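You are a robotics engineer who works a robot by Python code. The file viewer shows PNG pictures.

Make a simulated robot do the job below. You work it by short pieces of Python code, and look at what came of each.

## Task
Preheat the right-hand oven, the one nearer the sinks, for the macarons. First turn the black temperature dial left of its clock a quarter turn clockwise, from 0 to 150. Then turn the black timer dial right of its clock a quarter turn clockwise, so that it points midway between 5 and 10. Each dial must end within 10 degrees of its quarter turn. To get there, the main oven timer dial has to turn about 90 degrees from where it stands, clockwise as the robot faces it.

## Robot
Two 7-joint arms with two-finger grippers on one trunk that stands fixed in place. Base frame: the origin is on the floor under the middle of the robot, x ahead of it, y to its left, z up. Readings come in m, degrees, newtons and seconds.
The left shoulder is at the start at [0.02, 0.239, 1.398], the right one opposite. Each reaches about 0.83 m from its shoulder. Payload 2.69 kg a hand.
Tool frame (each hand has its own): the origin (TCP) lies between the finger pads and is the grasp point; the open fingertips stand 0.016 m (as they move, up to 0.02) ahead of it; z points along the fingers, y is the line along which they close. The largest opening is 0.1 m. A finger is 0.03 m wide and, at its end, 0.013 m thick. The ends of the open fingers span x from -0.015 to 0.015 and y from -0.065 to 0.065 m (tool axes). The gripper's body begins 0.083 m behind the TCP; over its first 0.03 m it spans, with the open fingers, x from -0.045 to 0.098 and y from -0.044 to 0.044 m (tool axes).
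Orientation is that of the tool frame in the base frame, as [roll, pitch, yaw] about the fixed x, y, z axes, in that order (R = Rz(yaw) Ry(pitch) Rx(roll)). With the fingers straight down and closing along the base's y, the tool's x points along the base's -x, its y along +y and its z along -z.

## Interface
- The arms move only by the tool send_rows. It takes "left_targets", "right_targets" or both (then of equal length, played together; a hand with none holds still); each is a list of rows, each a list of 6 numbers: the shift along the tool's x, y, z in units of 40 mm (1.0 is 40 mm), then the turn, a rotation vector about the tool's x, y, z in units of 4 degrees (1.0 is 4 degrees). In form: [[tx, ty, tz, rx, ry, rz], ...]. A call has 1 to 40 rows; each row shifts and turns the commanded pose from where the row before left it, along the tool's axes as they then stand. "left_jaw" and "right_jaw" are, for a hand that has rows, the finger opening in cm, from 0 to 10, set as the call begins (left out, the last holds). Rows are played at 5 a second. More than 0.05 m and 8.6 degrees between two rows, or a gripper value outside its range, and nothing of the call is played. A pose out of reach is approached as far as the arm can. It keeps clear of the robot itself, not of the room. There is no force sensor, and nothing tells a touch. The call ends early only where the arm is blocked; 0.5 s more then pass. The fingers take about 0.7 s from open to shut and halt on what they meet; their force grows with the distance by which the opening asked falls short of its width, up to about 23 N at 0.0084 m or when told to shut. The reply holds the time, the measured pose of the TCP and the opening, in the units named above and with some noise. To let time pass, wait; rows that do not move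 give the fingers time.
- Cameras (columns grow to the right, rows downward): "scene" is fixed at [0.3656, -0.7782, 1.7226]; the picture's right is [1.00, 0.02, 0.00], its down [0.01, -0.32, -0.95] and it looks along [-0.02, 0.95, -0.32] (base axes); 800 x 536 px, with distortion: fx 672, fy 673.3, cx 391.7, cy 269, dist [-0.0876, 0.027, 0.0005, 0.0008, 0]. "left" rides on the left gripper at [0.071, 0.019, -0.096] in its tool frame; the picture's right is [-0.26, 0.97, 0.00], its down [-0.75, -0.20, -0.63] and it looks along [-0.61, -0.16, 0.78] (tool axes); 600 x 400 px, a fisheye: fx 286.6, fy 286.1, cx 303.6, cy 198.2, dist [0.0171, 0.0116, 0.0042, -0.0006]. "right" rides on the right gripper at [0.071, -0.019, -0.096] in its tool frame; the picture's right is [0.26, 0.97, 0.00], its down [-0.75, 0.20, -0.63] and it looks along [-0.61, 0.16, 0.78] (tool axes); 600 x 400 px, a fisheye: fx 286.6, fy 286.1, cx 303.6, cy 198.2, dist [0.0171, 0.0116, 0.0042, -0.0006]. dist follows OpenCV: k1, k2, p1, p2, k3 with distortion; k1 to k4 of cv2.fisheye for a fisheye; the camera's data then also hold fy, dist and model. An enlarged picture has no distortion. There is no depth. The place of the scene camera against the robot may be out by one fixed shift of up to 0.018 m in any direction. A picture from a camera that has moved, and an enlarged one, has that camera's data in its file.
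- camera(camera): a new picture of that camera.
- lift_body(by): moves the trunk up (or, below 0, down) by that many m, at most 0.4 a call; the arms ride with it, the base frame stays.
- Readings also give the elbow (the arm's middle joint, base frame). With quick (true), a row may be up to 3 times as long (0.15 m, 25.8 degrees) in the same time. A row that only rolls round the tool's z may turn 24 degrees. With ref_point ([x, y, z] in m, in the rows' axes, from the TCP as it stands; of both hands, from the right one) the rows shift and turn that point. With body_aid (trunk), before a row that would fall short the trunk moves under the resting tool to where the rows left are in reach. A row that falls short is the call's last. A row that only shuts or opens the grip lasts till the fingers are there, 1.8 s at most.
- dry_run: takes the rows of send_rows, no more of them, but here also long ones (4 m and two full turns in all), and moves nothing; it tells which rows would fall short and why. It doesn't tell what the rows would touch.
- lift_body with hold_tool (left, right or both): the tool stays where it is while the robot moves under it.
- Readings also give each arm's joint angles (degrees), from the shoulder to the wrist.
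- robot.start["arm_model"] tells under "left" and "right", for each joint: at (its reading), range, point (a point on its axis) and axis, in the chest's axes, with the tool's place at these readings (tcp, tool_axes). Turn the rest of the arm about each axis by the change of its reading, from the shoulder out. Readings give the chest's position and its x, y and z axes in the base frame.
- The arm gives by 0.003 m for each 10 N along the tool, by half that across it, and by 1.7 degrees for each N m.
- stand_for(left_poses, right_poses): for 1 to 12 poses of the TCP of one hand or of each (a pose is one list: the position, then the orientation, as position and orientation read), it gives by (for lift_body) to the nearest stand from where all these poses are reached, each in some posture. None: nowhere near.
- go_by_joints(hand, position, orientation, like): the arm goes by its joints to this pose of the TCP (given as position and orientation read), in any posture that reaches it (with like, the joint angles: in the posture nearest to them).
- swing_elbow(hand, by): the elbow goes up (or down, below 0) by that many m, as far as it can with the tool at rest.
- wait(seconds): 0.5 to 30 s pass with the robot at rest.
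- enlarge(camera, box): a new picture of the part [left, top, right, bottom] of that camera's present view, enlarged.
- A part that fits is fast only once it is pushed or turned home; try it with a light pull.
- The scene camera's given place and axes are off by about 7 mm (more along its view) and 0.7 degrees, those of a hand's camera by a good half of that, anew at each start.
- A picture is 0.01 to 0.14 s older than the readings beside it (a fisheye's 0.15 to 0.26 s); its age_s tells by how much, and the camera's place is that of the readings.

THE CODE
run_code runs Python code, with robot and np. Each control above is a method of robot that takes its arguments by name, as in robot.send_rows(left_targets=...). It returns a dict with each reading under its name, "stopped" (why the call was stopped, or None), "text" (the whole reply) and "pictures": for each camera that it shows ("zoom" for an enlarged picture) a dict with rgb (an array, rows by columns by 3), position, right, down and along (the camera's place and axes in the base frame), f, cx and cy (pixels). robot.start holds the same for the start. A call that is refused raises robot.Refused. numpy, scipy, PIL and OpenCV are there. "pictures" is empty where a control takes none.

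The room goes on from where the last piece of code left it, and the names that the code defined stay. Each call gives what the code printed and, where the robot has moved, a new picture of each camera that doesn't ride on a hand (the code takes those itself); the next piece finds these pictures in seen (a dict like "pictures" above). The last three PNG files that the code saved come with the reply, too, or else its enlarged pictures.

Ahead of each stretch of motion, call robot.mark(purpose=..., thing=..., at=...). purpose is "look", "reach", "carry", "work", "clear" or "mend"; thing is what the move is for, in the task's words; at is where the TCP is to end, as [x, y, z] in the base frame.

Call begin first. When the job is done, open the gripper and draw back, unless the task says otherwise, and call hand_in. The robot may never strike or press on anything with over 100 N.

Request:
begin()

```text
The code runs in /workdir/runs/start0.
time: 0.0
left_position: [0.2971, 0.0395, 1.6236]
left_orientation: [179.7, 0.1, 180.0]
left_gripper_width: 0.1001
left_joint angles: [167.6, 8.1, 61.2, 71.4, -16.6, -108.5, 55.0]
left_elbow: [0.1059, 0.257, 1.7109]
right_position: [0.3725, -0.2904, 1.5978]
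right_orientation: [-179.8, 0.0, 180.0]
right_gripper_width: 0.0998
right_joint angles: [170.8, 30.1, 36.3, 76.6, -32.5, -110.1, 23.9]
right_elbow: [0.0878, -0.3854, 1.6774]
trunk travel left (down, up): [-0.625, 0.065]
chest position: [0.0242, -0.0011, 1.398]
chest axes: [[0.9999, -0.0002, -0.0172], [0.0002, 1.0, 0.0], [0.0172, 0.0, 0.9999]]
at 0 s; pictures: scene
```

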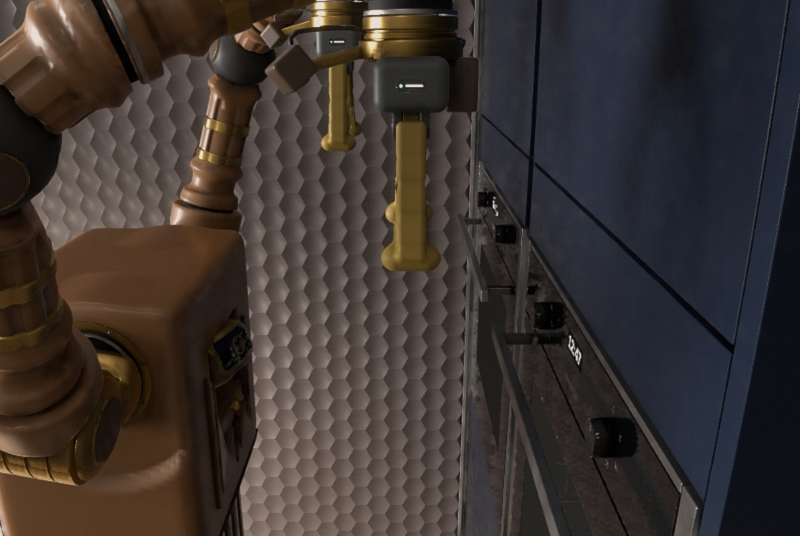

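```python
import json
from PIL import Image
print({k:v for k,v in robot.start.items() if k not in('pictures','text')})
def save(p,name):
    Image.fromarray(p['rgb']).save(name)
def meta(p): return {k:(np.round(v,4).tolist() if not isinstance(v,(str,type(None))) else v) for k,v in p.items() if k!='rgb'}
P0={}
for c in ['scene','left','right']:
    r=robot.camera(camera=c)
    P0[c]=r['pictures'][c]
    print(c,meta(P0[c]))
    save(P0[c],c+'0.png')
```

```text
{'stopped': None, 'time': 0.0, 'left_position': [0.2971, 0.0395, 1.6236], 'left_orientation': [179.7, 0.1, 180.0], 'left_gripper_width': 0.1001, 'left_joint angles': [167.6, 8.1, 61.2, 71.4, -16.6, -108.5, 55.0], 'left_elbow': [0.1059, 0.257, 1.7109], 'right_position': [0.3725, -0.2904, 1.5978], 'right_orientation': [-179.8, 0.0, 180.0], 'right_gripper_width': 0.0998, 'right_joint angles': [170.8, 30.1, 36.3, 76.6, -32.5, -110.1, 23.9], 'right_elbow': [0.0878, -0.3854, 1.6774], 'trunk travel left (down, up)': [-0.625, 0.065], 'chest position': [0.0242, -0.0011, 1.398], 'chest axes': [[0.9999, -0.0002, -0.0172], [0.0002, 1.0, 0.0], [0.0172, 0.0, 0.9999]], 'arm_model': {'left': {'at': [167.57, 8.09, 61.17, 71.37, -16.59, -108.5, 54.98], 'range': [[-66.0, 170.0], [-23.0, 147.0], [-147.0, 147.0], [2.0, 144.0], [-164.0, 164.0], [-115.0, 115.0], [-172.0, 172.0]], 'point': [[-0.004, 0.1698, 0.0004], [-0.004, 0.2389, 0.0004], [0.015, 0.2525, 0.0942], [0.074, 0.2586, 0.314], [0.1257, 0.1967, 0.3727], [0.2337, 0.0395, 0.4403], [0.2356, 0.0396, 0.3853]], 'axis': [[0.0, -1.0, 0.0], [-0.9801, 0.0, 0.1984], [-0.1964, -0.1407, -0.9704], [0.8452, 0.4774, -0.2403], [-0.5338, 0.777, -0.3338], [-0.8178, -0.5747, -0.0299], [-0.0345, -0.0028, 0.9994]], 'slides': [False, False, False, False, False, False, False], 'tcp': [0.2408, 0.0401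, 0.2354], 'tool_axes': [[-0.9994, -0.001, -0.0345], [-0.0011, 1.0, 0.0027], [0.0345, 0.0028, -0.9994]]}, 'right': {'at': [170.83, 30.1, 36.27, 76.62, -32.49, -110.07, 23.89], 'range': [[-66.0, 170.0], [-23.0, 147.0], [-147.0, 147.0], [2.0, 144.0], [-164.0, 164.0], [-115.0, 115.0], [-172.0, 172.0]], 'point': [[-0.004, -0.1697, 0.0004], [-0.004, -0.2388, 0.0004], [0.0079, -0.2873, 0.0832], [0.0606, -0.3853, 0.2818], [0.1389, -0.3668, 0.3407], [0.3101, -0.2895, 0.416], [0.312, -0.2897, 0.361]], 'axis': [[0.0, -1.0, 0.0], [0.9898, 0.0, -0.1424], [0.1232, -0.5014, 0.8564], [-0.528, 0.6975, 0.4844], [0.8459, 0.382, 0.3721], [0.4053, -0.914, 0.0167], [0.0352, -0.0027, -0.9994]], 'slides': [False, False, False, False, False, False, False], 'tcp': [0.3173, -0.2901, 0.2111], 'tool_axes': [[-0.9994, -0.0008, -0.0352], [-0.0007, 1.0, -0.0027], [0.0352, -0.0027, -0.9994]]}}}
scene {'position': [0.3656, -0.7782, 1.7226], 'right': [0.9998, 0.0203, 0.0], 'down': [0.0065, -0.3204, -0.9473], 'along': [-0.0193, 0.9471, -0.3204], 'f': 672.0, 'cx': 391.7, 'cy': 269.0, 'fy': 673.3, 'dist': [-0.0876, 0.027, 0.0005, 0.0008, 0.0], 'model': 'radial', 'age_s': 0.034}
left {'position': [0.2238, 0.0583, 1.7195], 'right': [0.2577, 0.9663, 0.0029], 'down': [0.751, -0.2023, 0.6286], 'along': [0.6079, -0.1598, -0.7778], 'f': 286.6, 'cx': 303.6, 'cy': 198.2, 'fy': 286.1, 'dist': [0.0171, 0.0116, 0.0042, -0.0006], 'model': 'fisheye', 'age_s': 0.2}
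right {'position': [0.3012, -0.3086, 1.6929], 'right': [-0.258, 0.9661, -0.0039], 'down': [0.7498, 0.2028, 0.6297], 'along': [0.6091, 0.1596, -0.7768], 'f': 286.6, 'cx': 303.6, 'cy': 198.2, 'fy': 286.1, 'dist': [0.0171, 0.0116, 0.0042, -0.0006], 'model': 'fisheye', 'age_s': 0.195}
at 0 s; pictures: scene0.png, left0.png, right0.png
```

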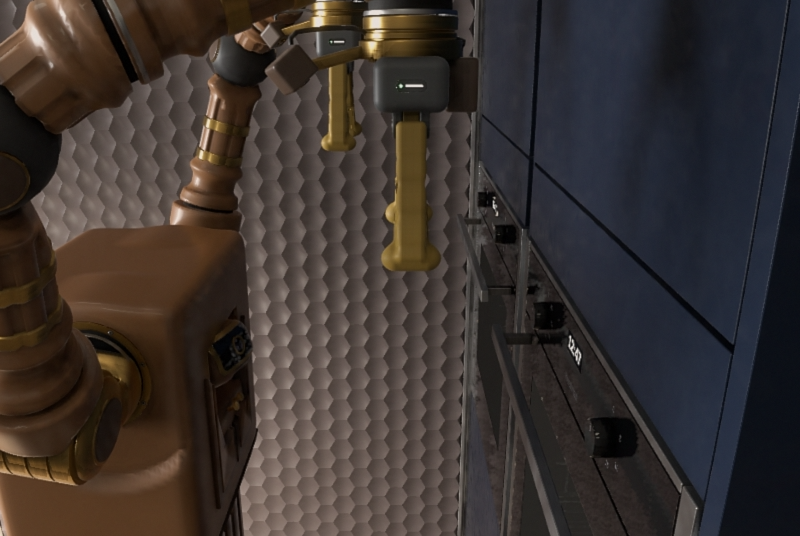

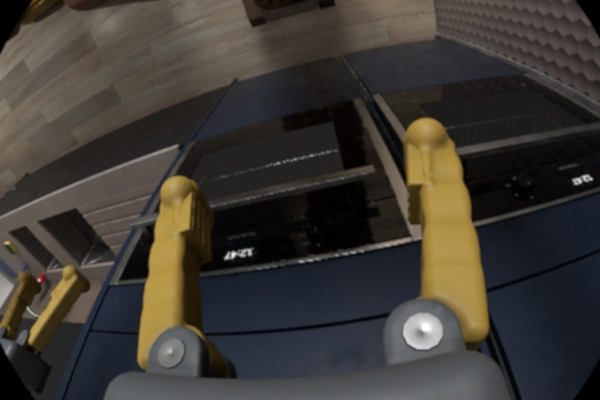

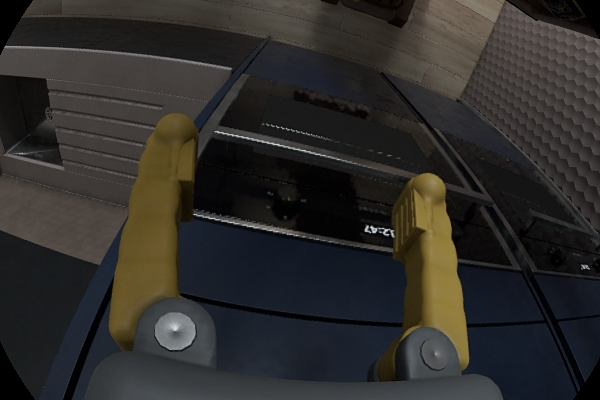

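```python
def zoom(c,box,name,gamma=0.55):
    r=robot.enlarge(camera=c,box=box)
    p=r['pictures']['zoom']
    im=(255*(p['rgb']/255.)**gamma).astype(np.uint8)
    Image.fromarray(im).save(name)
    print(name,p['rgb'].shape,meta(p))
    return p
Z={}
Z['s_t']=zoom('scene',[550,380,680,490],'z1.png')
Z['s_T']=zoom('scene',[495,270,615,380],'z2.png')
Z['r_t']=zoom('right',[230,155,350,245],'z3.png')
```

```text
z1.png (538, 800, 3) {'position': [0.3656, -0.7782, 1.7226], 'right': [0.9998, 0.0203, 0.0], 'down': [0.0065, -0.3204, -0.9473], 'along': [-0.0193, 0.9471, -0.3204], 'f': 3162.2, 'cx': -669.1, 'cy': -524.7, 'age_s': 0.034}
z2.png (538, 800, 3) {'position': [0.3656, -0.7782, 1.7226], 'right': [0.9998, 0.0203, 0.0], 'down': [0.0065, -0.3204, -0.9473], 'along': [-0.0193, 0.9471, -0.3204], 'f': 3252.8, 'cx': -396.9, 'cy': -4.7, 'age_s': 0.034}
z3.png (600, 600, 3) {'position': [0.3012, -0.3086, 1.6929], 'right': [-0.258, 0.9661, -0.0039], 'down': [0.7498, 0.2028, 0.6297], 'along': [0.6091, 0.1596, -0.7768], 'f': 1397.4, 'cx': 369.4, 'cy': 290.8, 'age_s': 0.195}
at 0 s; pictures: z1.png, z2.png, z3.png
```

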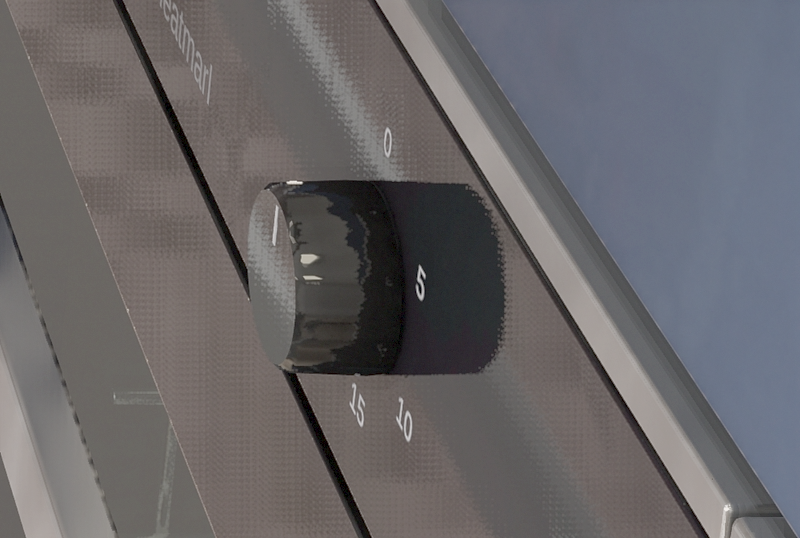

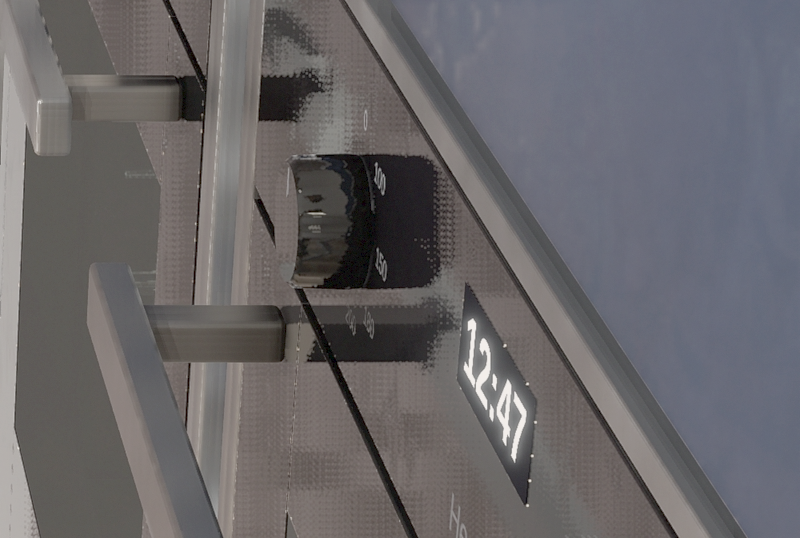

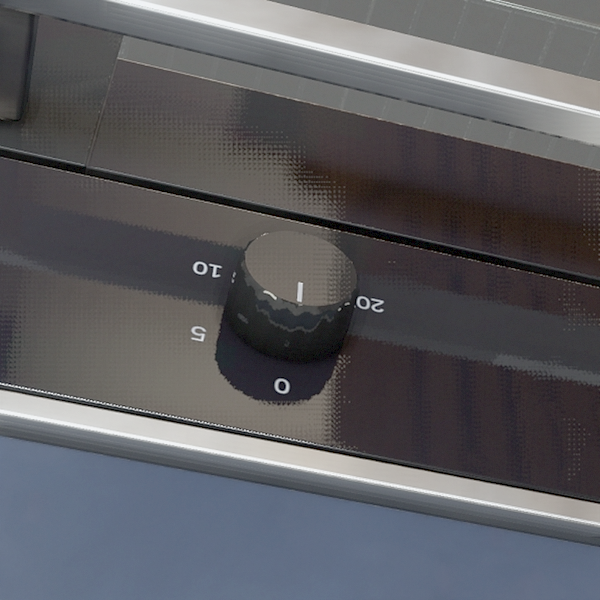

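```python
Z['r_T']=zoom('right',[430,175,510,255],'z1.png')
Z['l_T']=zoom('left',[270,180,390,270],'z2.png')
Z['l_c']=zoom('left',[160,190,280,290],'z3.png')
```

```text
z1.png (600, 600, 3) {'position': [0.3012, -0.3086, 1.6929], 'right': [-0.258, 0.9661, -0.0039], 'down': [0.7498, 0.2028, 0.6297], 'along': [0.6091, 0.1596, -0.7768], 'f': 1482.3, 'cx': -697.6, 'cy': 193.2, 'age_s': 0.195}
z2.png (600, 600, 3) {'position': [0.2238, 0.0583, 1.7195], 'right': [0.2577, 0.9663, 0.0029], 'down': [0.751, -0.2023, 0.6286], 'along': [0.6079, -0.1598, -0.7778], 'f': 1373.2, 'cx': 164.8, 'cy': 163.9, 'age_s': 0.2}
z3.png (600, 600, 3) {'position': [0.2238, 0.0583, 1.7195], 'right': [0.2577, 0.9663, 0.0029], 'down': [0.751, -0.2023, 0.6286], 'along': [0.6079, -0.1598, -0.7778], 'f': 1245.8, 'cx': 702.8, 'cy': 94.1, 'age_s': 0.2}
at 0 s; pictures: z1.png, z2.png, z3.png
```

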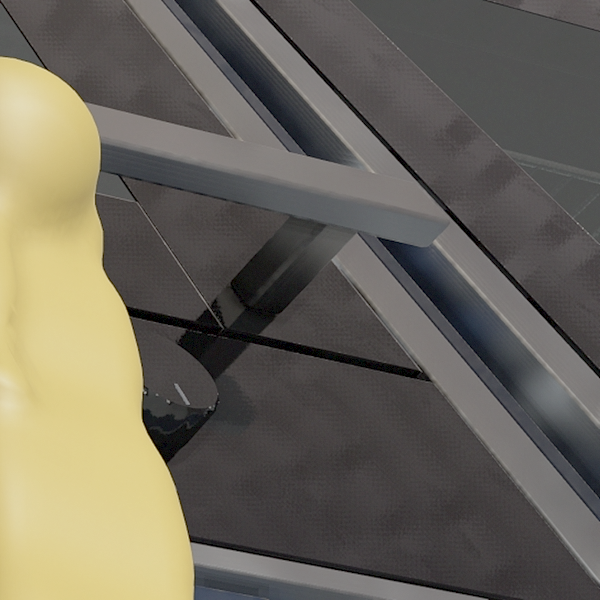

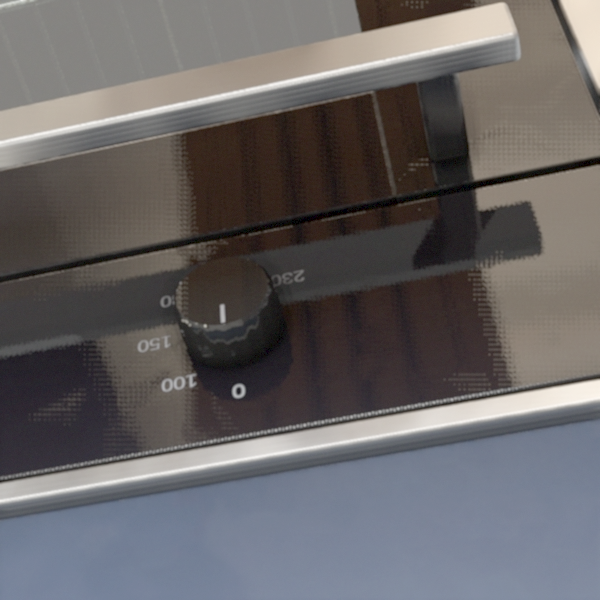

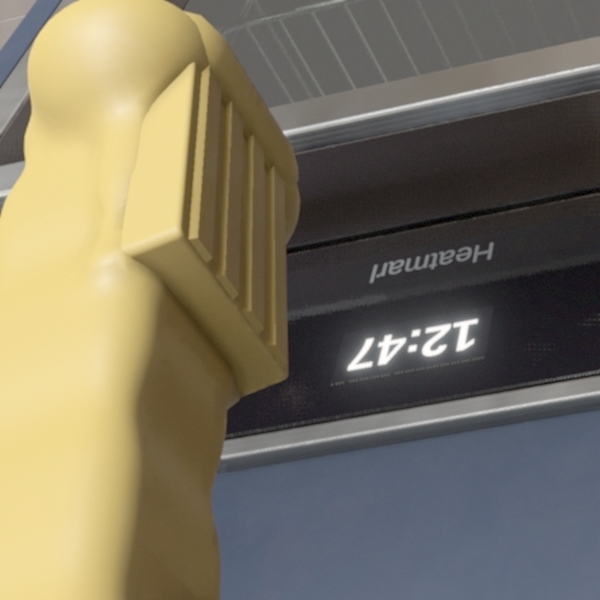

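```python
def ray(p,u,v):
    d=np.array(p['right'])*(u-p['cx'])/p['f']+np.array(p['down'])*(v-p['cy'])/p['f']+np.array(p['along'])
    return np.array(p['position']),d/np.linalg.norm(d)
def tri(*obs):
    A=np.zeros((3,3));b=np.zeros(3);rs=[]
    for p,u,v in obs:
        o,d=ray(p,u,v);M=np.eye(3)-np.outer(d,d);A+=M;b+=M@o;rs.append((o,M))
    x=np.linalg.solve(A,b)
    return np.round(x,4),[round(float(np.linalg.norm(M@(x-o))),4) for o,M in rs]
def proj(p,X):
    d=np.array(X)-np.array(p['position']);z=d@np.array(p['along'])
    return np.array([p['cx']+p['f']*(d@np.array(p['right']))/z,p['cy']+p['f']*(d@np.array(p['down']))/z])
print('t mark',tri((Z['s_t'],275.5,226),(Z['r_t'],299.5,292)))
print('t face c',tri((Z['s_t'],272,278),(Z['r_t'],300,269)))
print('t 0',tri((Z['s_t'],387.5,142),(Z['r_t'],282,386)))
print('t 5',tri((Z['s_t'],420,283),(Z['r_t'],198,334)))
print('t 10',tri((Z['s_t'],404,420),(Z['r_t'],207,269)))
print('T mark',tri((Z['l_T'],222.5,314),(Z['r_T'],181,394)))
print('T mark',tri((Z['l_T'],222.5,314),(Z['r_T'],181,394),(Z['s_T'],289,182)))
print('T 0',tri((Z['l_T'],238,391),(Z['s_T'],365.5,120)))
print('T 100',tri((Z['l_T'],179,383),(Z['s_T'],379,178)))
print('T 150',tri((Z['l_T'],154,345),(Z['s_T'],381,266)))
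print('colon',tri((Z['l_c'],414,346),(Z['s_T'],496,392)))
print('handle end top front',tri((Z['l_T'],519,37),(Z['r_T'],449,224),(Z['s_T'],92,265)))
print('handle end top back',tri((Z['l_T'],520,60),(Z['r_T'],430,246),(Z['s_T'],128,265)))
```

```text
t mark (array([ 0.5299, -0.2677,  1.406 ]), [0.0011, 0.0011])
t face c (array([ 0.5304, -0.2679,  1.3953]), [0.0014, 0.0014])
t 0 (array([ 0.5484, -0.2673,  1.4235]), [0.0009, 0.0009])
t 5 (array([ 0.5487, -0.291 ,  1.4092]), [0.001, 0.001])
t 10 (array([ 0.5489, -0.2913,  1.381 ]), [0.001, 0.001])
T mark (array([ 0.5259, -0.0027,  1.4136]), [0.0002, 0.0002])
T mark (array([ 0.5259, -0.0027,  1.4125]), [0.001, 0.0008, 0.0016])
T 0 (array([ 0.5439, -0.0028,  1.429 ]), [0.001, 0.001])
T 100 (array([ 0.5441, -0.0219,  1.4209]), [0.0011, 0.0011])
T 150 (array([ 0.5447, -0.0305,  1.4011]), [0.0015, 0.0015])
colon (array([ 0.5459, -0.1378,  1.418 ]), [0.0013, 0.0013])
handle end top front (array([0.4941, 0.1066, 1.3426]), [0.0022, 0.0011, 0.0033])
handle end top back (array([0.5037, 0.1064, 1.3429]), [0.0018, 0.0012, 0.0027])
at 0 s; pictures: none, as the robot has not moved
```

```python
from scipy.spatial.transform import Rotation as Rot, Slerp
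def Rm(o): return Rot.from_euler('xyz',o,degrees=True)
def facing(roll,yaw=0,pitch=0):
    R0=Rot.from_matrix(np.array([[0,0,-1],[0,1,0],[1,0,0]]).T)
    return Rot.from_euler('z',yaw,degrees=True)*Rot.from_euler('y',pitch,degrees=True)*R0*Rot.from_euler('z',roll,degrees=True)
def rows_from(poses):
    rows=[]
    for (p0,R0),(p1,R1) in zip(poses[:-1],poses[1:]):
        t=R0.inv().apply(np.array(p1)-np.array(p0))/0.04
        r=(R0.inv()*R1).as_rotvec(degrees=True)/4
        rows.append([float(x) for x in np.r_[t,r]])
    return rows
def ease(n,a=0.5):
    s=np.linspace(0,1,n+1); return (1-a)*s+a*(3*s*s-2*s**3)
def seg(a,b,n,via=None,e=0.6):
    sl=Slerp([0,1],Rot.concatenate([a[1],b[1]]));out=[]
    for s in ease(n,e):
        s=min(1,max(0,s))
        if via is None: p=(1-s)*np.array(a[0])+s*np.array(b[0])
        else: p=(1-s)**2*np.array(a[0])+2*s*(1-s)*np.array(via)+s*s*np.array(b[0])
        out.append((p,sl(s)))
    return out
def pose(r,h): return (np.array(r[h+'_position']),Rm(r[h+'_orientation']))
S=robot.start
KT=np.array([0.526,-0.003,1.401]);Kt=np.array([0.529,-0.268,1.396])
for h,K in(('left',KT),('right',Kt)):
    a=pose(S,h);pre=(K-[0.07,0,0],facing(-45));g=(K-[0.002,0,0],facing(-45));e=(g[0],facing(45))
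    ps=seg(a,pre,18,via=[0.40,K[1],1.42])+seg(pre,g,4)[1:]+seg(g,e,14,e=0)[1:]
    r=robot.dry_run(**{h+'_targets':rows_from(ps)})
    print(h,r)
```

```text
left {'stopped': None, 'text': 'every row is in reach', 'every row is in reach': '', 'pictures': {}}
right {'stopped': None, 'text': 'right hand would fall short: row 13, 14, 15, 16, 17 (row 13: joint 4 at its end (1 is at the shoulder); short by 0.01 m and 7.0 degrees; another posture of the arm reaches the last pose; with body_aid the robot looks for a place from which the rows are in reach)', 'right hand would fall short': 'row 13, 14, 15, 16, 17 (row 13: joint 4 at its end (1 is at the shoulder); short by 0.01 m and 7.0 degrees; another posture of the arm reaches the last pose; with body_aid the robot looks for a place from which the rows are in reach)', 'pictures': {}}
at 0 s; pictures: scene
```

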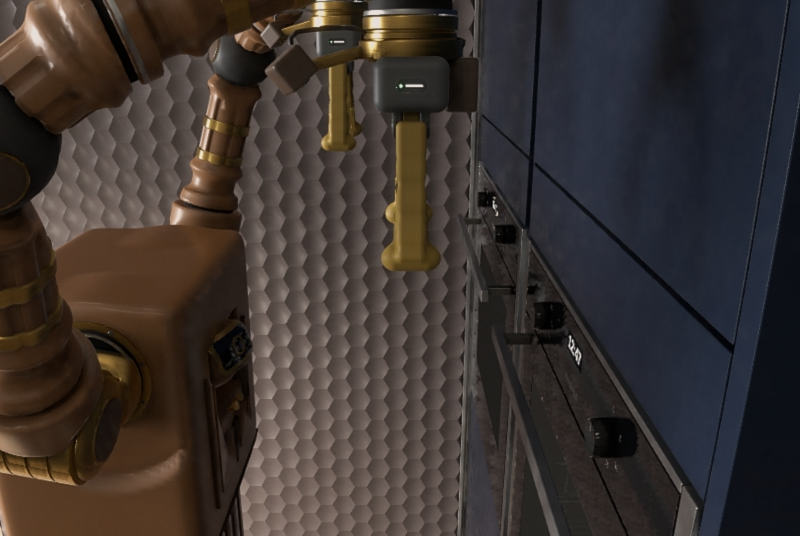

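```python
AM=S['arm_model'];Cp=np.array(S['chest position']);Ca=np.array(S['chest axes']).T
def fk(h,q):
    m=AM[h];R=np.eye(3);t=np.zeros(3);pts=[]
    for i in range(7):
        a=np.array(m['axis'][i]);p=np.array(m['point'][i]);pts.append(R@p+t)
        Ri=Rot.from_rotvec(a/np.linalg.norm(a)*np.radians(q[i]-m['at'][i])).as_matrix()
        t=R@(p-Ri@p)+t;R=R@Ri
    P=R@np.array(m['tcp'])+t;T=R@np.array(m['tool_axes']).T
    return Cp+Ca@P,Ca@T,[Cp+Ca@x for x in pts]
for h in('left','right'):
    P,T,pts=fk(h,AM[h]['at']);print(h,P.round(4),T.round(3).tolist(),np.round(pts,3).tolist())
    q=list(AM[h]['at'])
    for e in(120,130,135,140,144):
        q[3]=e;pts=fk(h,q)[2];print(e,np.linalg.norm(pts[5]-pts[1]).round(3))
for d,via in((0.05,[0.45,-0.27,1.47]),(0.04,[0.47,-0.27,1.50]),(0.05,[0.47,-0.27,1.52])):
    h='right';K=Kt
    a=pose(S,h);pre=(K-[d,0,0],facing(-45));g=(K-[0.002,0,0],facing(-45));e=(g[0],facing(45))
    ps=seg(a,pre,18,via=via)+seg(pre,g,4)[1:]+seg(g,e,14,e=0)[1:]
    print(d,robot.dry_run(**{h+'_targets':rows_from(ps)})['text'])
```

```text
left [0.269  0.039  1.6292] [[-1.0, -0.001, 0.017], [-0.001, 1.0, 0.003], [-0.017, 0.003, -1.0]] [[0.02, 0.169, 1.398], [0.02, 0.238, 1.398], [0.041, 0.251, 1.492], [0.104, 0.257, 1.711], [0.156, 0.196, 1.769], [0.265, 0.038, 1.834], [0.266, 0.038, 1.779]]
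120 0.362
130 0.316
135 0.293
140 0.269
144 0.249
right [ 0.345  -0.2913  1.6036] [[-1.0, -0.001, 0.018], [-0.001, 1.0, -0.003], [-0.018, -0.003, -1.0]] [[0.02, -0.171, 1.398], [0.02, -0.24, 1.398], [0.033, -0.288, 1.481], [0.09, -0.386, 1.679], [0.169, -0.368, 1.736], [0.341, -0.291, 1.809], [0.342, -0.291, 1.754]]
120 0.362
130 0.316
135 0.293
140 0.269
144 0.249
0.05 right hand would fall short: row 16, 17, 18, 28 (row 16: joint 4, 5 at its end (1 is at the shoulder); short by 0.004 m and 2.0 degrees; another posture of the arm reaches the last pose; with body_aid the robot looks for a place from which the rows are in reach)
0.04 right hand would fall short: row 16, 17, 18 (row 16: joint 5 at its end (1 is at the shoulder); short by 0.004 m and 2.0 degrees; another posture of the arm reaches the last pose; with body_aid the robot looks for a place from which the rows are in reach)
0.05 right hand would fall short: row 16, 17, 18, 33 (row 16: joint 4, 5 at its end (1 is at the shoulder); short by 0.004 m and 1.0 degrees; another posture of the arm reaches the last pose; with body_aid the robot looks for a place from which the rows are in reach)
at 0 s; pictures: scene
```

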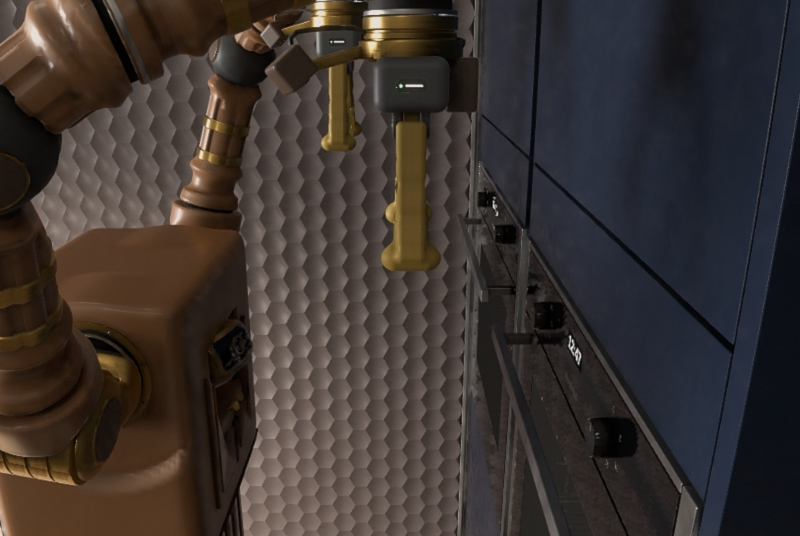

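```python
from scipy.optimize import least_squares
def ik_family(h,p,R,dz=0,n=60,seed=0):
    rng=np.random.default_rng(seed);lo,hi=np.array(AM[h]['range']).T;out=[]
    for i in range(n):
        q0=rng.uniform(lo,hi)
        def f(q):
            P,T,_=fk(h,q);return np.r_[(P-(np.array(p)+[0,0,dz]))*10,Rot.from_matrix(T.T@R.as_matrix()).as_rotvec()]
        s=least_squares(f,q0,bounds=(lo,hi),max_nfev=80)
        if s.cost<1e-6: out.append(s.x)
    return sorted(out,key=lambda q:q[0])
for q in ik_family('right',Kt-[0.002,0,0],facing(-45),n=30):
    print(q.round(0),fk('right',q)[2][3].round(3))
for dz in(0,0.05,0.1,0.15,0.2):
  for r0 in(-45,0,-90):
    out=[]
    for h,K in(('left',KT),('right',Kt)):
        K=K+[0,0,dz]
        a=pose(S,h);pre=(K-[0.06,0,0],facing(r0));g=(K-[0.002,0,0],facing(r0));e=(g[0],facing(r0+90));b=(K-[0.08,0,0],e[1])
        ps=seg(a,pre,18,via=[0.44,K[1],K[2]+0.05])+seg(pre,g,4)[1:]+seg(g,e,12,e=0)[1:]+seg(e,b,4)[1:]
        out.append(robot.dry_run(**{h+'_targets':rows_from(ps)})['text'][:130])
    print(dz,r0,out)
```

```text
[  46.   57.  141.  133.    2.   66. -161.] [ 0.173 -0.501  1.282]
[  47.   58.  140.  133.    2.   66. -160.] [ 0.172 -0.503  1.287]
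[  48.   59.  138.  133.    2.   66. -158.] [ 0.172 -0.505  1.292]
[  49.   59.  137.  133.    2.   66. -158.] [ 0.172 -0.506  1.294]
[  57.   63.  127.  133.    1.   65. -151.] [ 0.171 -0.516  1.323]
[  90.   67.   89.  133.   -1.   65. -135.] [ 0.171 -0.526  1.398]
[ 113.   65.   64.  133.   -2.   66. -124.] [ 0.172 -0.522  1.448]
[ 123.   62.   52.  133.   -2.   66. -118.] [ 0.173 -0.515  1.475]
[ 136.   55.   36.  133.   -3.   66. -106.] [ 0.175 -0.495  1.523]
[152.   8.  -2. 133.  -6.  71. -49.] [ 0.196 -0.286  1.667]
0 -45 ['every row is in reach', 'right hand would fall short: row 15, 16, 17, 37, 38 (row 15: joint 4 at its end (1 is at the shoulder); short by 0.008 m and 5.0 d']
0 0 ['every row is in reach', 'right hand would fall short: row 15, 16, 17, 37, 38 (row 15: joint 4 at its end (1 is at the shoulder); short by 0.007 m and 5.0 d']
0 -90 ['left hand would fall short: row 16, 17, 18 (row 16: joint 5, 7 at its end (1 is at the shoulder); short by 0.007 m and 6.0 degrees', 'right hand would fall short: row 15, 16, 37, 38 (row 15: joint 4 at its end (1 is at the shoulder); short by 0.006 m and 5.0 degre']
0.05 -45 ['every row is in reach', 'right hand would fall short: row 18, 24, 37, 38 (row 18: joint 4, 5 at its end (1 is at the shoulder); short by 0.003 m and 3.0 de']
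0.05 0 ['every row is in reach', 'right hand would fall short: row 18, 37, 38 (row 18: joint 4, 5 at its end (1 is at the shoulder); short by 0.003 m and 3.0 degree']
0.05 -90 ['left hand would fall short: row 17, 18 (row 17: joint 5, 7 at its end (1 is at the shoulder); short by 0.006 m and 4.0 degrees; an', 'right hand would fall short: row 18, 22, 37, 38 (row 18: joint 4, 5 at its end (1 is at the shoulder); short by 0.003 m and 3.0 de']
0.1 -45 ['every row is in reach', 'right hand would fall short: row 38 (row 38: joint 4 at its end (1 is at the shoulder); short by 0.007 m and 0.0 degrees; the last']
0.1 0 ['every row is in reach', 'right hand would fall short: row 38 (row 38: joint 4, 7 at its end (1 is at the shoulder); short by 0.007 m and 0.0 degrees; the l']
0.1 -90 ['every row is in reach', 'right hand would fall short: row 38 (row 38: joint 4 at its end (1 is at the shoulder); short by 0.007 m and 0.0 degrees; the last']
0.15 -45 ['every row is in reach', 'every row is in reach']
0.15 0 ['every row is in reach', 'every row is in reach']
0.15 -90 ['every row is in reach', 'every row is in reach']
0.2 -45 ['every row is in reach', 'every row is in reach']
0.2 0 ['every row is in reach', 'every row is in reach']
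0.2 -90 ['every row is in reach', 'every row is in reach']
at 0 s; pictures: scene
```

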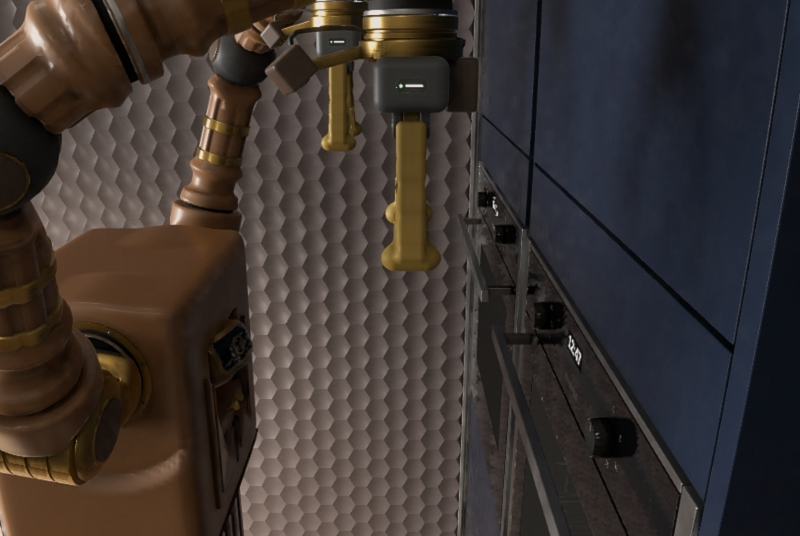

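```python
robot.mark(purpose='reach',thing='temperature dial',at=[0.297,0.04,1.454])
r=robot.lift_body(by=-0.17)
print(r['text']);last=r
a=pose(r,'left');K=KT
pre=(K-[0.06,0,0],facing(-45));g=(K-[0.002,0,0],facing(-45));e=(g[0],facing(45));b=(K-[0.12,0,0],e[1])
app=seg(a,pre,16,via=[0.40,0.005,1.41])
ps=app+seg(pre,g,4)[1:]+seg(g,e,12,e=0)[1:]+seg(e,b,5)[1:]
rows=np.array(rows_from(app));print(np.linalg.norm(rows[:,:3],axis=1).max()*.04,np.linalg.norm(rows[:,3:],axis=1).max()*4)
print(robot.dry_run(left_targets=rows_from(ps))['text'])
```

```text
time: 2.8
left_position: [0.2959, 0.0407, 1.455]
left_orientation: [179.7, 0.1, 180.0]
left_gripper_width: 0.1001
left_joint angles: [167.4, 8.0, 60.9, 71.3, -16.7, -108.4, 54.7]
left_elbow: [0.1045, 0.2576, 1.5407]
right_position: [0.3726, -0.2908, 1.4262]
right_orientation: [-179.8, 0.0, -179.9]
right_gripper_width: 0.0998
right_joint angles: [170.3, 30.0, 36.3, 76.4, -32.7, -109.9, 23.8]
right_elbow: [0.0911, -0.3848, 1.51]
trunk travel left (down, up): [-0.455, 0.235]
chest position: [0.0215, 0.0004, 1.2294]
chest axes: [[0.9999, -0.0002, -0.0171], [0.0002, 1.0, 0.0], [0.0171, 0.0, 0.9999]]
0.015562281411736259 7.969594405709221
every row is in reach
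at 3 s; pictures: scene
```

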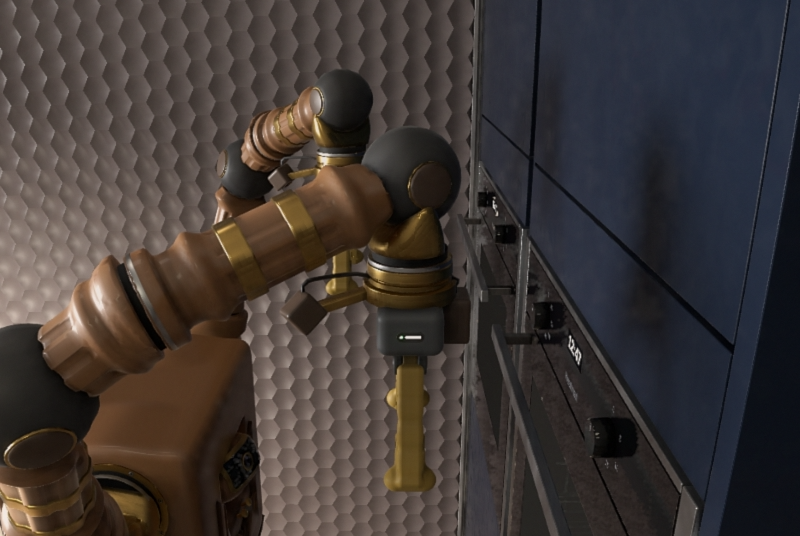

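```python
import cv2
def fproj(p,X):
    d=np.array(X)-np.array(p['position']);c=np.array([d@np.array(p[k]) for k in('right','down','along')])
    th=np.arctan2(np.hypot(c[0],c[1]),c[2]);k=p['dist'];td=th*(1+k[0]*th**2+k[1]*th**4+k[2]*th**6+k[3]*th**8)
    n=np.hypot(c[0],c[1]);return np.array([p['cx']+p['f']*td*c[0]/n,p['cy']+p['fy']*td*c[1]/n])
P1={c:robot.camera(camera=c)['pictures'][c] for c in('left','right')}
print(fproj(P1['left'],KT),fproj(P1['right'],Kt),fproj(P1['right'],KT))
Image.fromarray(np.hstack([P1['left']['rgb'],P1['right']['rgb']])).save('z3.png')
def zat(c,p,X,w,name,gamma=0.55):
    u,v=fproj(p,X);u=int(np.clip(u,w,600-w));v=int(np.clip(v,w,400-w))
    return zoom(c,[u-w,v-w,u+w,v+w],name,gamma)
Z['l_T1']=zat('left',P1['left'],KT+[0.01,0,0],45,'z1.png')
Z['r_t1']=zat('right',P1['right'],Kt+[0.01,0,0],50,'z2.png')
```

```text
[319.05045357 323.76783835] [281.95180896 310.18400692] [496.97188017 323.70398042]
z1.png (600, 600, 3) {'position': [0.2242, 0.0585, 1.5506], 'right': [0.258, 0.9662, 0.0043], 'down': [0.7505, -0.2032, 0.6289], 'along': [0.6084, -0.159, -0.7775], 'f': 1507.2, 'cx': 199.5, 'cy': -454.8, 'age_s': 0.199}
z2.png (600, 600, 3) {'position': [0.3015, -0.3087, 1.5216], 'right': [-0.2585, 0.966, -0.0016], 'down': [0.7506, 0.202, 0.6291], 'along': [0.6081, 0.1613, -0.7773], 'f': 1390.2, 'cx': 438.3, 'cy': -331.2, 'age_s': 0.195}
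at 3 s; pictures: z3.png, z1.png, z2.png
```

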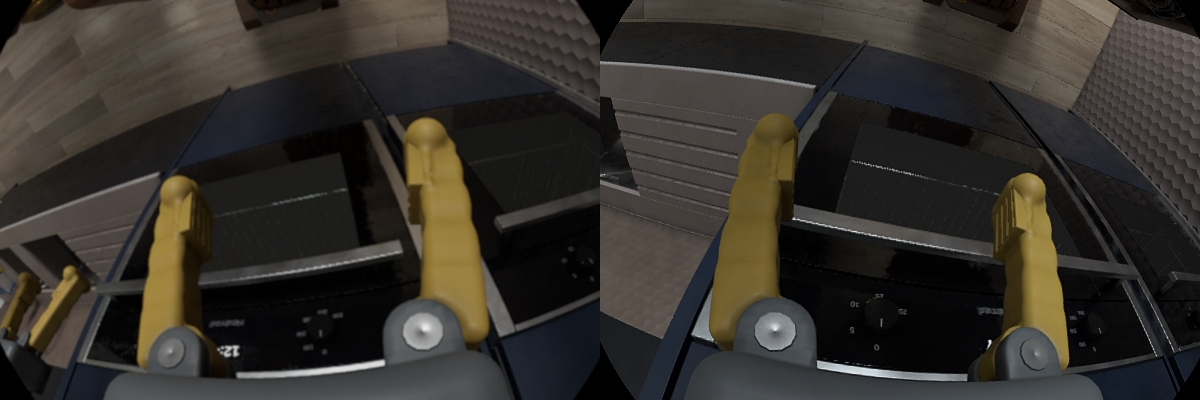

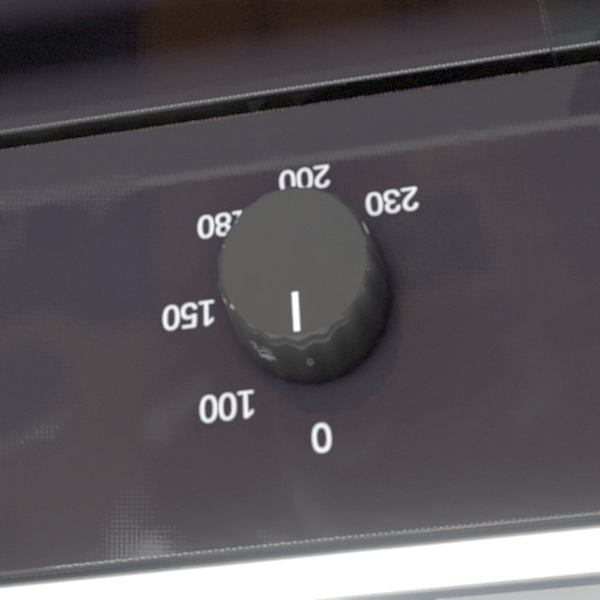

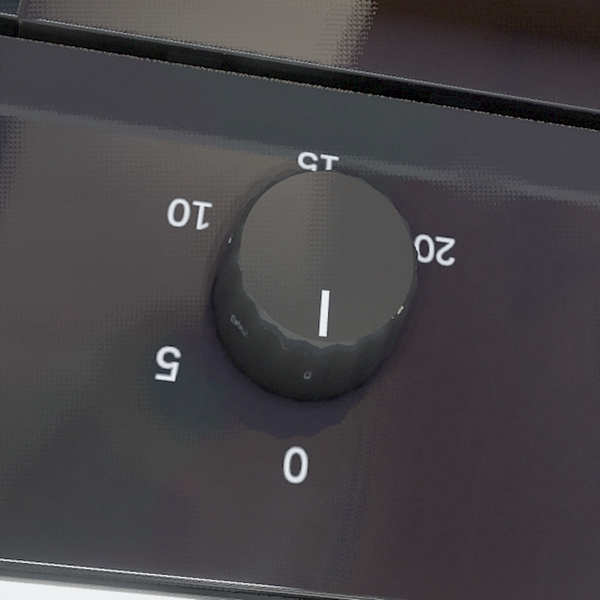

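```python
Z['r_T1']=zat('right',P1['right'],KT+[0.01,0,0],35,'z1.png')
print('T mark',tri((Z['l_T'],222.5,314),(Z['l_T1'],296,311.5)),tri((Z['l_T'],222.5,314),(Z['l_T1'],296,311.5),(Z['r_T'],181,394)))
print('T 0',tri((Z['l_T'],238,391),(Z['l_T1'],321.5,437.5)),tri((Z['l_T'],238,391),(Z['l_T1'],321.5,437.5),(Z['s_T'],365.5,120)))
print('t mark',tri((Z['r_t'],299.5,292),(Z['r_t1'],324,313.5)),tri((Z['r_t'],299.5,292),(Z['r_t1'],324,313.5),(Z['s_t'],275.5,226)))
print('t 0',tri((Z['r_t'],282,386),(Z['r_t1'],295.5,465)),tri((Z['r_t'],282,386),(Z['r_t1'],295.5,465),(Z['s_t'],387.5,142)))
def onx(p,u,v,x):
    o,d=ray(p,u,v);return o+d*(x-o[0])/d[0]
for nm,x,pts in(('l_T1',0.526,[(296,263),(221,268),(371,258),(296,187),(297,338),(295,292),(297,331)]),('r_t1',0.529,[(326,257),(238,255),(415,258),(326,171),(323,344),(325,291),(323,336)])):
    for uv in pts: print(nm,uv,onx(Z[nm],*uv,x).round(4))
```

```text
z1.png (600, 600, 3) {'position': [0.3015, -0.3087, 1.5216], 'right': [-0.2585, 0.966, -0.0016], 'down': [0.7506, 0.202, 0.6291], 'along': [0.6081, 0.1613, -0.7773], 'f': 1216.4, 'cx': -738.2, 'cy': -421.6, 'age_s': 0.195}
T mark (array([ 0.5269, -0.0023,  1.413 ]), [0.0005, 0.0005]) (array([ 0.5263, -0.0022,  1.4133]), [0.0005, 0.0005, 0.0002])
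T 0 (array([ 0.5447, -0.0021,  1.4297]), [0.0006, 0.0006]) (array([ 0.5441, -0.0022,  1.4292]), [0.0008, 0.001, 0.0014])
t mark (array([ 0.5295, -0.2677,  1.4084]), [0.0, 0.0]) (array([ 0.5297, -0.2679,  1.4071]), [0.0007, 0.0011, 0.0017])
t 0 (array([ 0.5482, -0.2674,  1.425 ]), [0.0001, 0.0001]) (array([ 0.5482, -0.2676,  1.4242]), [0.0006, 0.0007, 0.0013])
l_T1 (296, 263) [ 5.2600e-01 -1.1000e-03  1.4038e+00]
l_T1 (221, 268) [ 0.526  -0.0168  1.4029]
l_T1 (371, 258) [0.526  0.0144 1.4048]
l_T1 (296, 187) [ 5.2600e-01 -2.0000e-04  1.3878e+00]
l_T1 (297, 338) [ 0.526  -0.0017  1.4185]
l_T1 (295, 292) [ 0.526  -0.0016  1.4096]
l_T1 (297, 331) [ 0.526  -0.0016  1.4172]
r_t1 (326, 257) [ 0.529  -0.2681  1.3988]
r_t1 (238, 255) [ 0.529  -0.2833  1.4005]
r_t1 (415, 258) [ 0.529  -0.2523  1.3968]
r_t1 (326, 171) [ 0.529  -0.2692  1.3826]
r_t1 (323, 344) [ 0.529  -0.2677  1.4137]
r_t1 (325, 291) [ 0.529  -0.2679  1.4048]
r_t1 (323, 336) [ 0.529  -0.2678  1.4124]
at 3 s; pictures: z1.png
```

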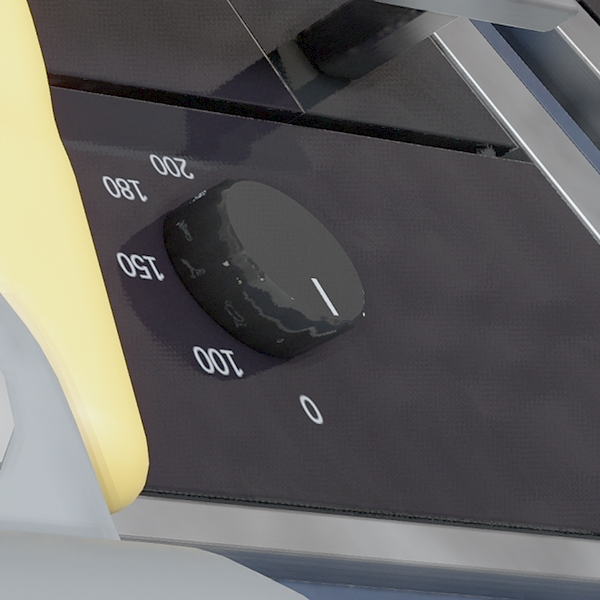

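```python
KT=np.array([0.5265,-0.002,1.402])
a=pose(last,'left');pre=(KT-[0.055,0,0],facing(-45))
app=seg(a,pre,17,via=[0.40,0.005,1.41])
robot.mark(purpose='reach',thing='temperature dial',at=pre[0].tolist())
r=robot.send_rows(left_targets=rows_from(app),left_jaw=5.6);last=r
print(r['text'])
cmdL=pre
P2=robot.camera(camera='left')['pictures']['left'];save(P2,'z3.png')
Z['l_T2']=zat('left',P2,KT+[0.005,0,0],85,'z1.png')
```

```text
time: 7.2
left_position: [0.4718, -0.0025, 1.4012]
left_orientation: [-90.0, 44.9, -90.1]
left_gripper_width: 0.0563
left_joint angles: [149.8, 11.7, 70.3, 117.7, -129.3, -83.8, 158.8]
left_elbow: [0.1901, 0.2765, 1.4992]
right_position: [0.3725, -0.291, 1.4259]
right_orientation: [-179.8, 0.0, -179.9]
right_gripper_width: 0.0998
right_joint angles: [170.4, 30.0, 36.3, 76.3, -32.7, -110.0, 23.7]
right_elbow: [0.0932, -0.3827, 1.5094]
left joints allow a turn about the tool's z of: [340.0, -50.0]
trunk travel left (down, up): [-0.455, 0.235]
chest position: [0.0208, -0.0006, 1.228]
chest axes: [[0.9999, -0.0001, -0.0172], [0.0001, 1.0, 0.0001], [0.0172, -0.0001, 0.9999]]
z1.png (600, 600, 3) {'position': [0.3738, -0.0384, 1.3366], 'right': [0.002, 0.8655, -0.501], 'down': [-0.6291, 0.3905, 0.6721], 'along': [0.7774, 0.3139, 0.5452], 'f': 891.8, 'cx': 305.8, 'cy': 544.2, 'age_s': 0.209}
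at 7 s; pictures: scene, z3.png, z1.png
```

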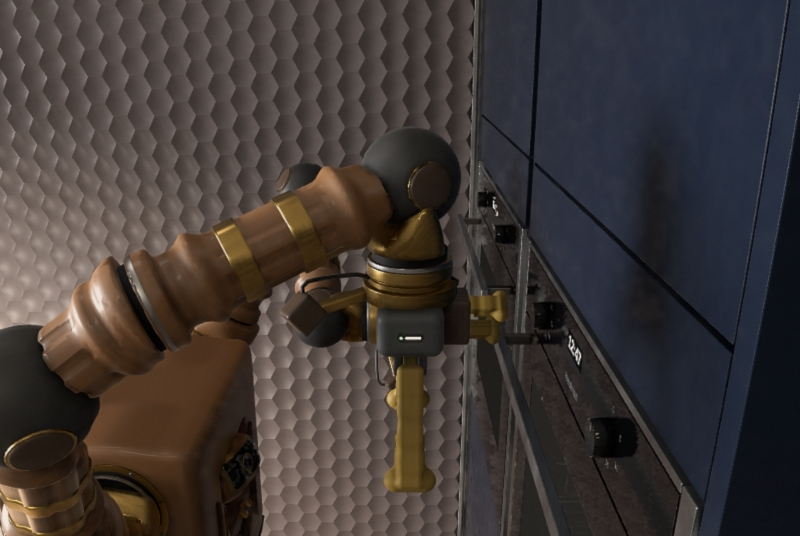

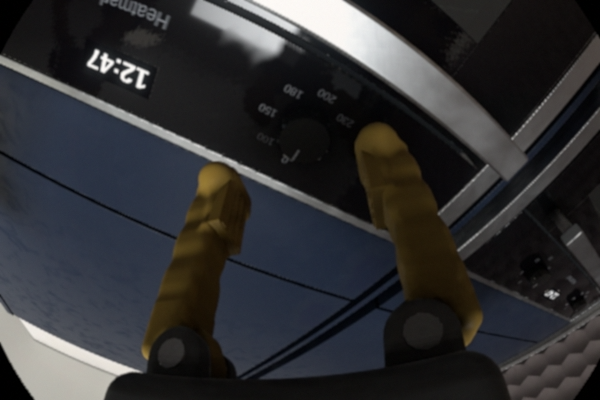

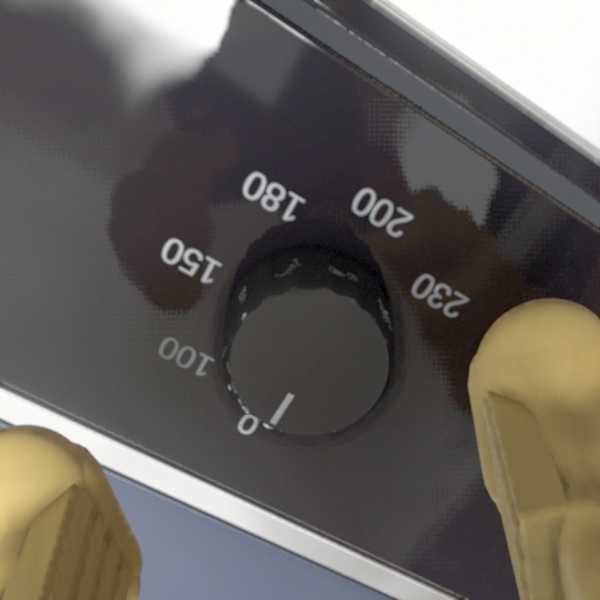

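```python
print('mark',tri((Z['l_T'],222.5,314),(Z['l_T1'],296,311.5),(Z['l_T2'],283,409)),tri((Z['l_T1'],296,311.5),(Z['l_T2'],283,409)))
print('centre',tri((Z['l_T1'],296,263),(Z['l_T2'],309,360)))
print('0',tri((Z['l_T'],238,391),(Z['l_T1'],321.5,437.5),(Z['l_T2'],248,423)))
print('150',tri((Z['l_T'],154,345),(Z['l_T1'],188,315),(Z['l_T2'],191,261)))
print('100',tri((Z['l_T'],179,383),(Z['l_T1'],226,407),(Z['l_T2'],187,356)))
print('230',tri((Z['l_T1'],391,201),(Z['l_T2'],440,296)))
for x in(0.524,0.526,0.528):
    print(x,[onx(Z['l_T2'],*uv,x).round(4).tolist() for uv in[(309,360),(230,360),(389,362),(309,288),(309,433),(291,394),(275,424)]])
Z['s_T2']=zoom('scene',[460,270,590,360],'z1.png')
print(proj(Z['s_T2'],last['left_position']),proj(Z['s_T2'],KT))
```

```text
mark (array([ 5.2340e-01, -6.0000e-04,  1.4151e+00]), [0.0019, 0.0006, 0.0021]) (array([5.2220e-01, 1.0000e-04, 1.4146e+00]), [0.0011, 0.0011])
centre (array([0.5245, 0.    , 1.4042]), [0.0009, 0.0009])
0 (array([ 5.4150e-01, -6.0000e-04,  1.4314e+00]), [0.0018, 0.0005, 0.002])
150 (array([ 0.5414, -0.0274,  1.405 ]), [0.0021, 0.0009, 0.0025])
100 (array([ 0.5415, -0.0193,  1.4237]), [0.0018, 0.0008, 0.0024])
230 (array([0.5392, 0.0188, 1.3862]), [0.0011, 0.0011])
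0.524 [[0.524, 0.0007, 1.4036], [0.524, -0.012, 1.4109], [0.524, 0.0138, 1.3965], [0.524, -0.0063, 1.3915], [0.524, 0.0087, 1.4173], [0.524, 0.0013, 1.4115], [0.524, 0.0019, 1.4188]]
0.526 [[0.526, 0.0012, 1.4045], [0.526, -0.0116, 1.4119], [0.526, 0.0145, 1.3973], [0.526, -0.0059, 1.3922], [0.526, 0.0093, 1.4183], [0.526, 0.0019, 1.4125], [0.526, 0.0024, 1.4199]]
0.528 [[0.528, 0.0018, 1.4054], [0.528, -0.0113, 1.4129], [0.528, 0.0152, 1.3981], [0.528, -0.0054, 1.393], [0.528, 0.0099, 1.4194], [0.528, 0.0024, 1.4135], [0.528, 0.003, 1.421]]
z1.png (538, 800, 3) {'position': [0.3656, -0.7782, 1.7226], 'right': [0.9998, 0.0203, 0.0], 'down': [0.0065, -0.3204, -0.9473], 'along': [-0.0193, 0.9471, -0.3204], 'f': 3986.6, 'cx': -396.0, 'cy': -5.7, 'age_s': 0.042}
[185.70478352 264.42486433] [447.52041688 262.0098671 ]
at 7 s; pictures: z1.png
```

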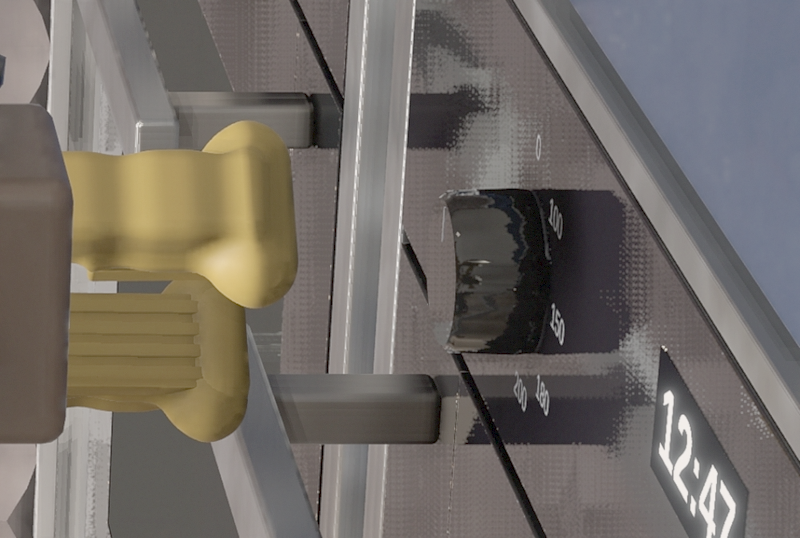

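```python
OBS=[('Tm','l_T',222.5,314),('Tm','l_T1',296,311.5),('Tm','l_T2',283,409),('Tm','r_T',181,394),('Tm','r_T1',324.5,297),('Tm','s_T2',443,220),
('T0','l_T',238,391),('T0','l_T1',321.5,437.5),('T0','l_T2',248,423),('T0','s_T2',538.5,147),('T0','r_T1',312,410),
('T100','l_T',179,383),('T100','l_T1',226,407),('T100','l_T2',187,356),('T100','s_T2',555,218),('T100','r_T1',219,361),
('T150','l_T',154,345),('T150','l_T1',188,315),('T150','l_T2',191,261),('T150','s_T2',557,325),('T150','r_T1',141,266),
('T180','l_T2',274,197),('T180','s_T2',542,396),('T180','r_T1',125,189),
('T200','l_T2',383,212),('T200','s_T2',520,392),('T200','r_T1',172,166),
('T230','l_T1',391,201),('T230','l_T2',440,296),
('Tc','l_T1',296,263),('Tc','l_T2',309,360),
('tm','s_t',275.5,226),('tm','r_t',299.5,292),('tm','r_t1',324,313.5),
('t0','s_t',387.5,142),('t0','r_t',282,386),('t0','r_t1',295.5,465),
('t5','s_t',420,283),('t5','r_t',198,334),('t5','r_t1',168,364),
('t10','s_t',404,420),('t10','r_t',207,269),('t10','r_t1',190,214),
('tc','s_t',272,278),('tc','r_t',300,269),('tc','r_t1',326,257),
('col','l_c',414,346),('col','s_T',496,392)]
def corr(p,e,dp=np.zeros(6)):
    A=np.array([p['right'],p['down'],p['along']]).T
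    A2=Rot.from_rotvec(dp[3:]).as_matrix()@A@Rot.from_rotvec(e[3:]).as_matrix()
    q=dict(p);q['position']=np.array(p['position'])+A@e[:3]+dp[:3];q['right'],q['down'],q['along']=A2.T;return q
def BA(OBS):
    names=sorted({o[0] for o in OBS});cams='lrs'
    shots=sorted({tuple(np.round(Z[o[1]]['position'],4)) for o in OBS if o[1][0]!='s'})
    X0=np.array([tri(*[(Z[k],u,v) for n,k,u,v in OBS if n==nm])[0] for nm in names])
    def unpack(x): return x[:18].reshape(3,6),x[18:18+6*len(shots)].reshape(-1,6),x[18+6*len(shots):].reshape(-1,3)
    def f(x):
        E,D,X=unpack(x);res=[]
        for n,k,u,v in OBS:
            dp=np.zeros(6) if k[0]=='s' else D[shots.index(tuple(np.round(Z[k]['position'],4)))]
            res+=list((proj(corr(Z[k],E[cams.index(k[0])],dp),X[names.index(n)])-[u,v])/2)
        sg=np.array([[.0025]*3+[.0045]*3]*2+[[.009]*3+[.008]*3])
        return np.r_[res,(E/sg).ravel(),(D/([.0005]*3+[.0015]*3)).ravel()]
    s=least_squares(f,np.r_[np.zeros(18+6*len(shots)),X0.ravel()],x_scale=1e-3)
    E,D,X=unpack(s.x);C=np.sqrt(np.diag(np.linalg.inv(s.jac.T@s.jac)))
    print('cost',s.cost,'E',E.round(4))
    for n,x,c in zip(names,X,unpack(C)[2]): print(n,x.round(4),c.round(4))
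    return E,dict(zip(names,X))
np.set_printoptions(suppress=True)
E,XX=BA(OBS)
```

```text
cost 10.321163617190704 E [[ 0.0011 -0.0019 -0.0034  0.0012  0.006  -0.0023]
 [ 0.0006  0.0002 -0.0027 -0.0018  0.0022 -0.0017]
 [ 0.004  -0.0014  0.0148  0.0017 -0.0002  0.0014]]
T0 [0.5446 0.0023 1.4295] [0.0014 0.002  0.0013]
T100 [ 0.5446 -0.0169  1.4215] [0.0014 0.002  0.0013]
T150 [ 0.5447 -0.0252  1.4022] [0.0015 0.002  0.0013]
T180 [ 0.5448 -0.017   1.383 ] [0.0015 0.002  0.0014]
T200 [0.5447 0.0024 1.375 ] [0.0016 0.002  0.0014]
T230 [0.5444 0.0215 1.3832] [0.0016 0.0021 0.0014]
Tc [0.5288 0.002  1.4019] [0.0015 0.002  0.0013]
Tm [0.5263 0.0021 1.4128] [0.0014 0.002  0.0013]
col [ 0.5457 -0.1328  1.4192] [0.0015 0.0022 0.0014]
t0 [ 0.5463 -0.2664  1.4281] [0.0018 0.0018 0.0015]
t10 [ 0.5464 -0.2899  1.3868] [0.0019 0.0018 0.0017]
t5 [ 0.5463 -0.2898  1.4144] [0.0018 0.0018 0.0016]
tc [ 0.5284 -0.267   1.4008] [0.0017 0.0018 0.0016]
tm [ 0.5281 -0.2667  1.4111] [0.0017 0.0018 0.0016]
at 7 s; pictures: none, as the robot has not moved
```

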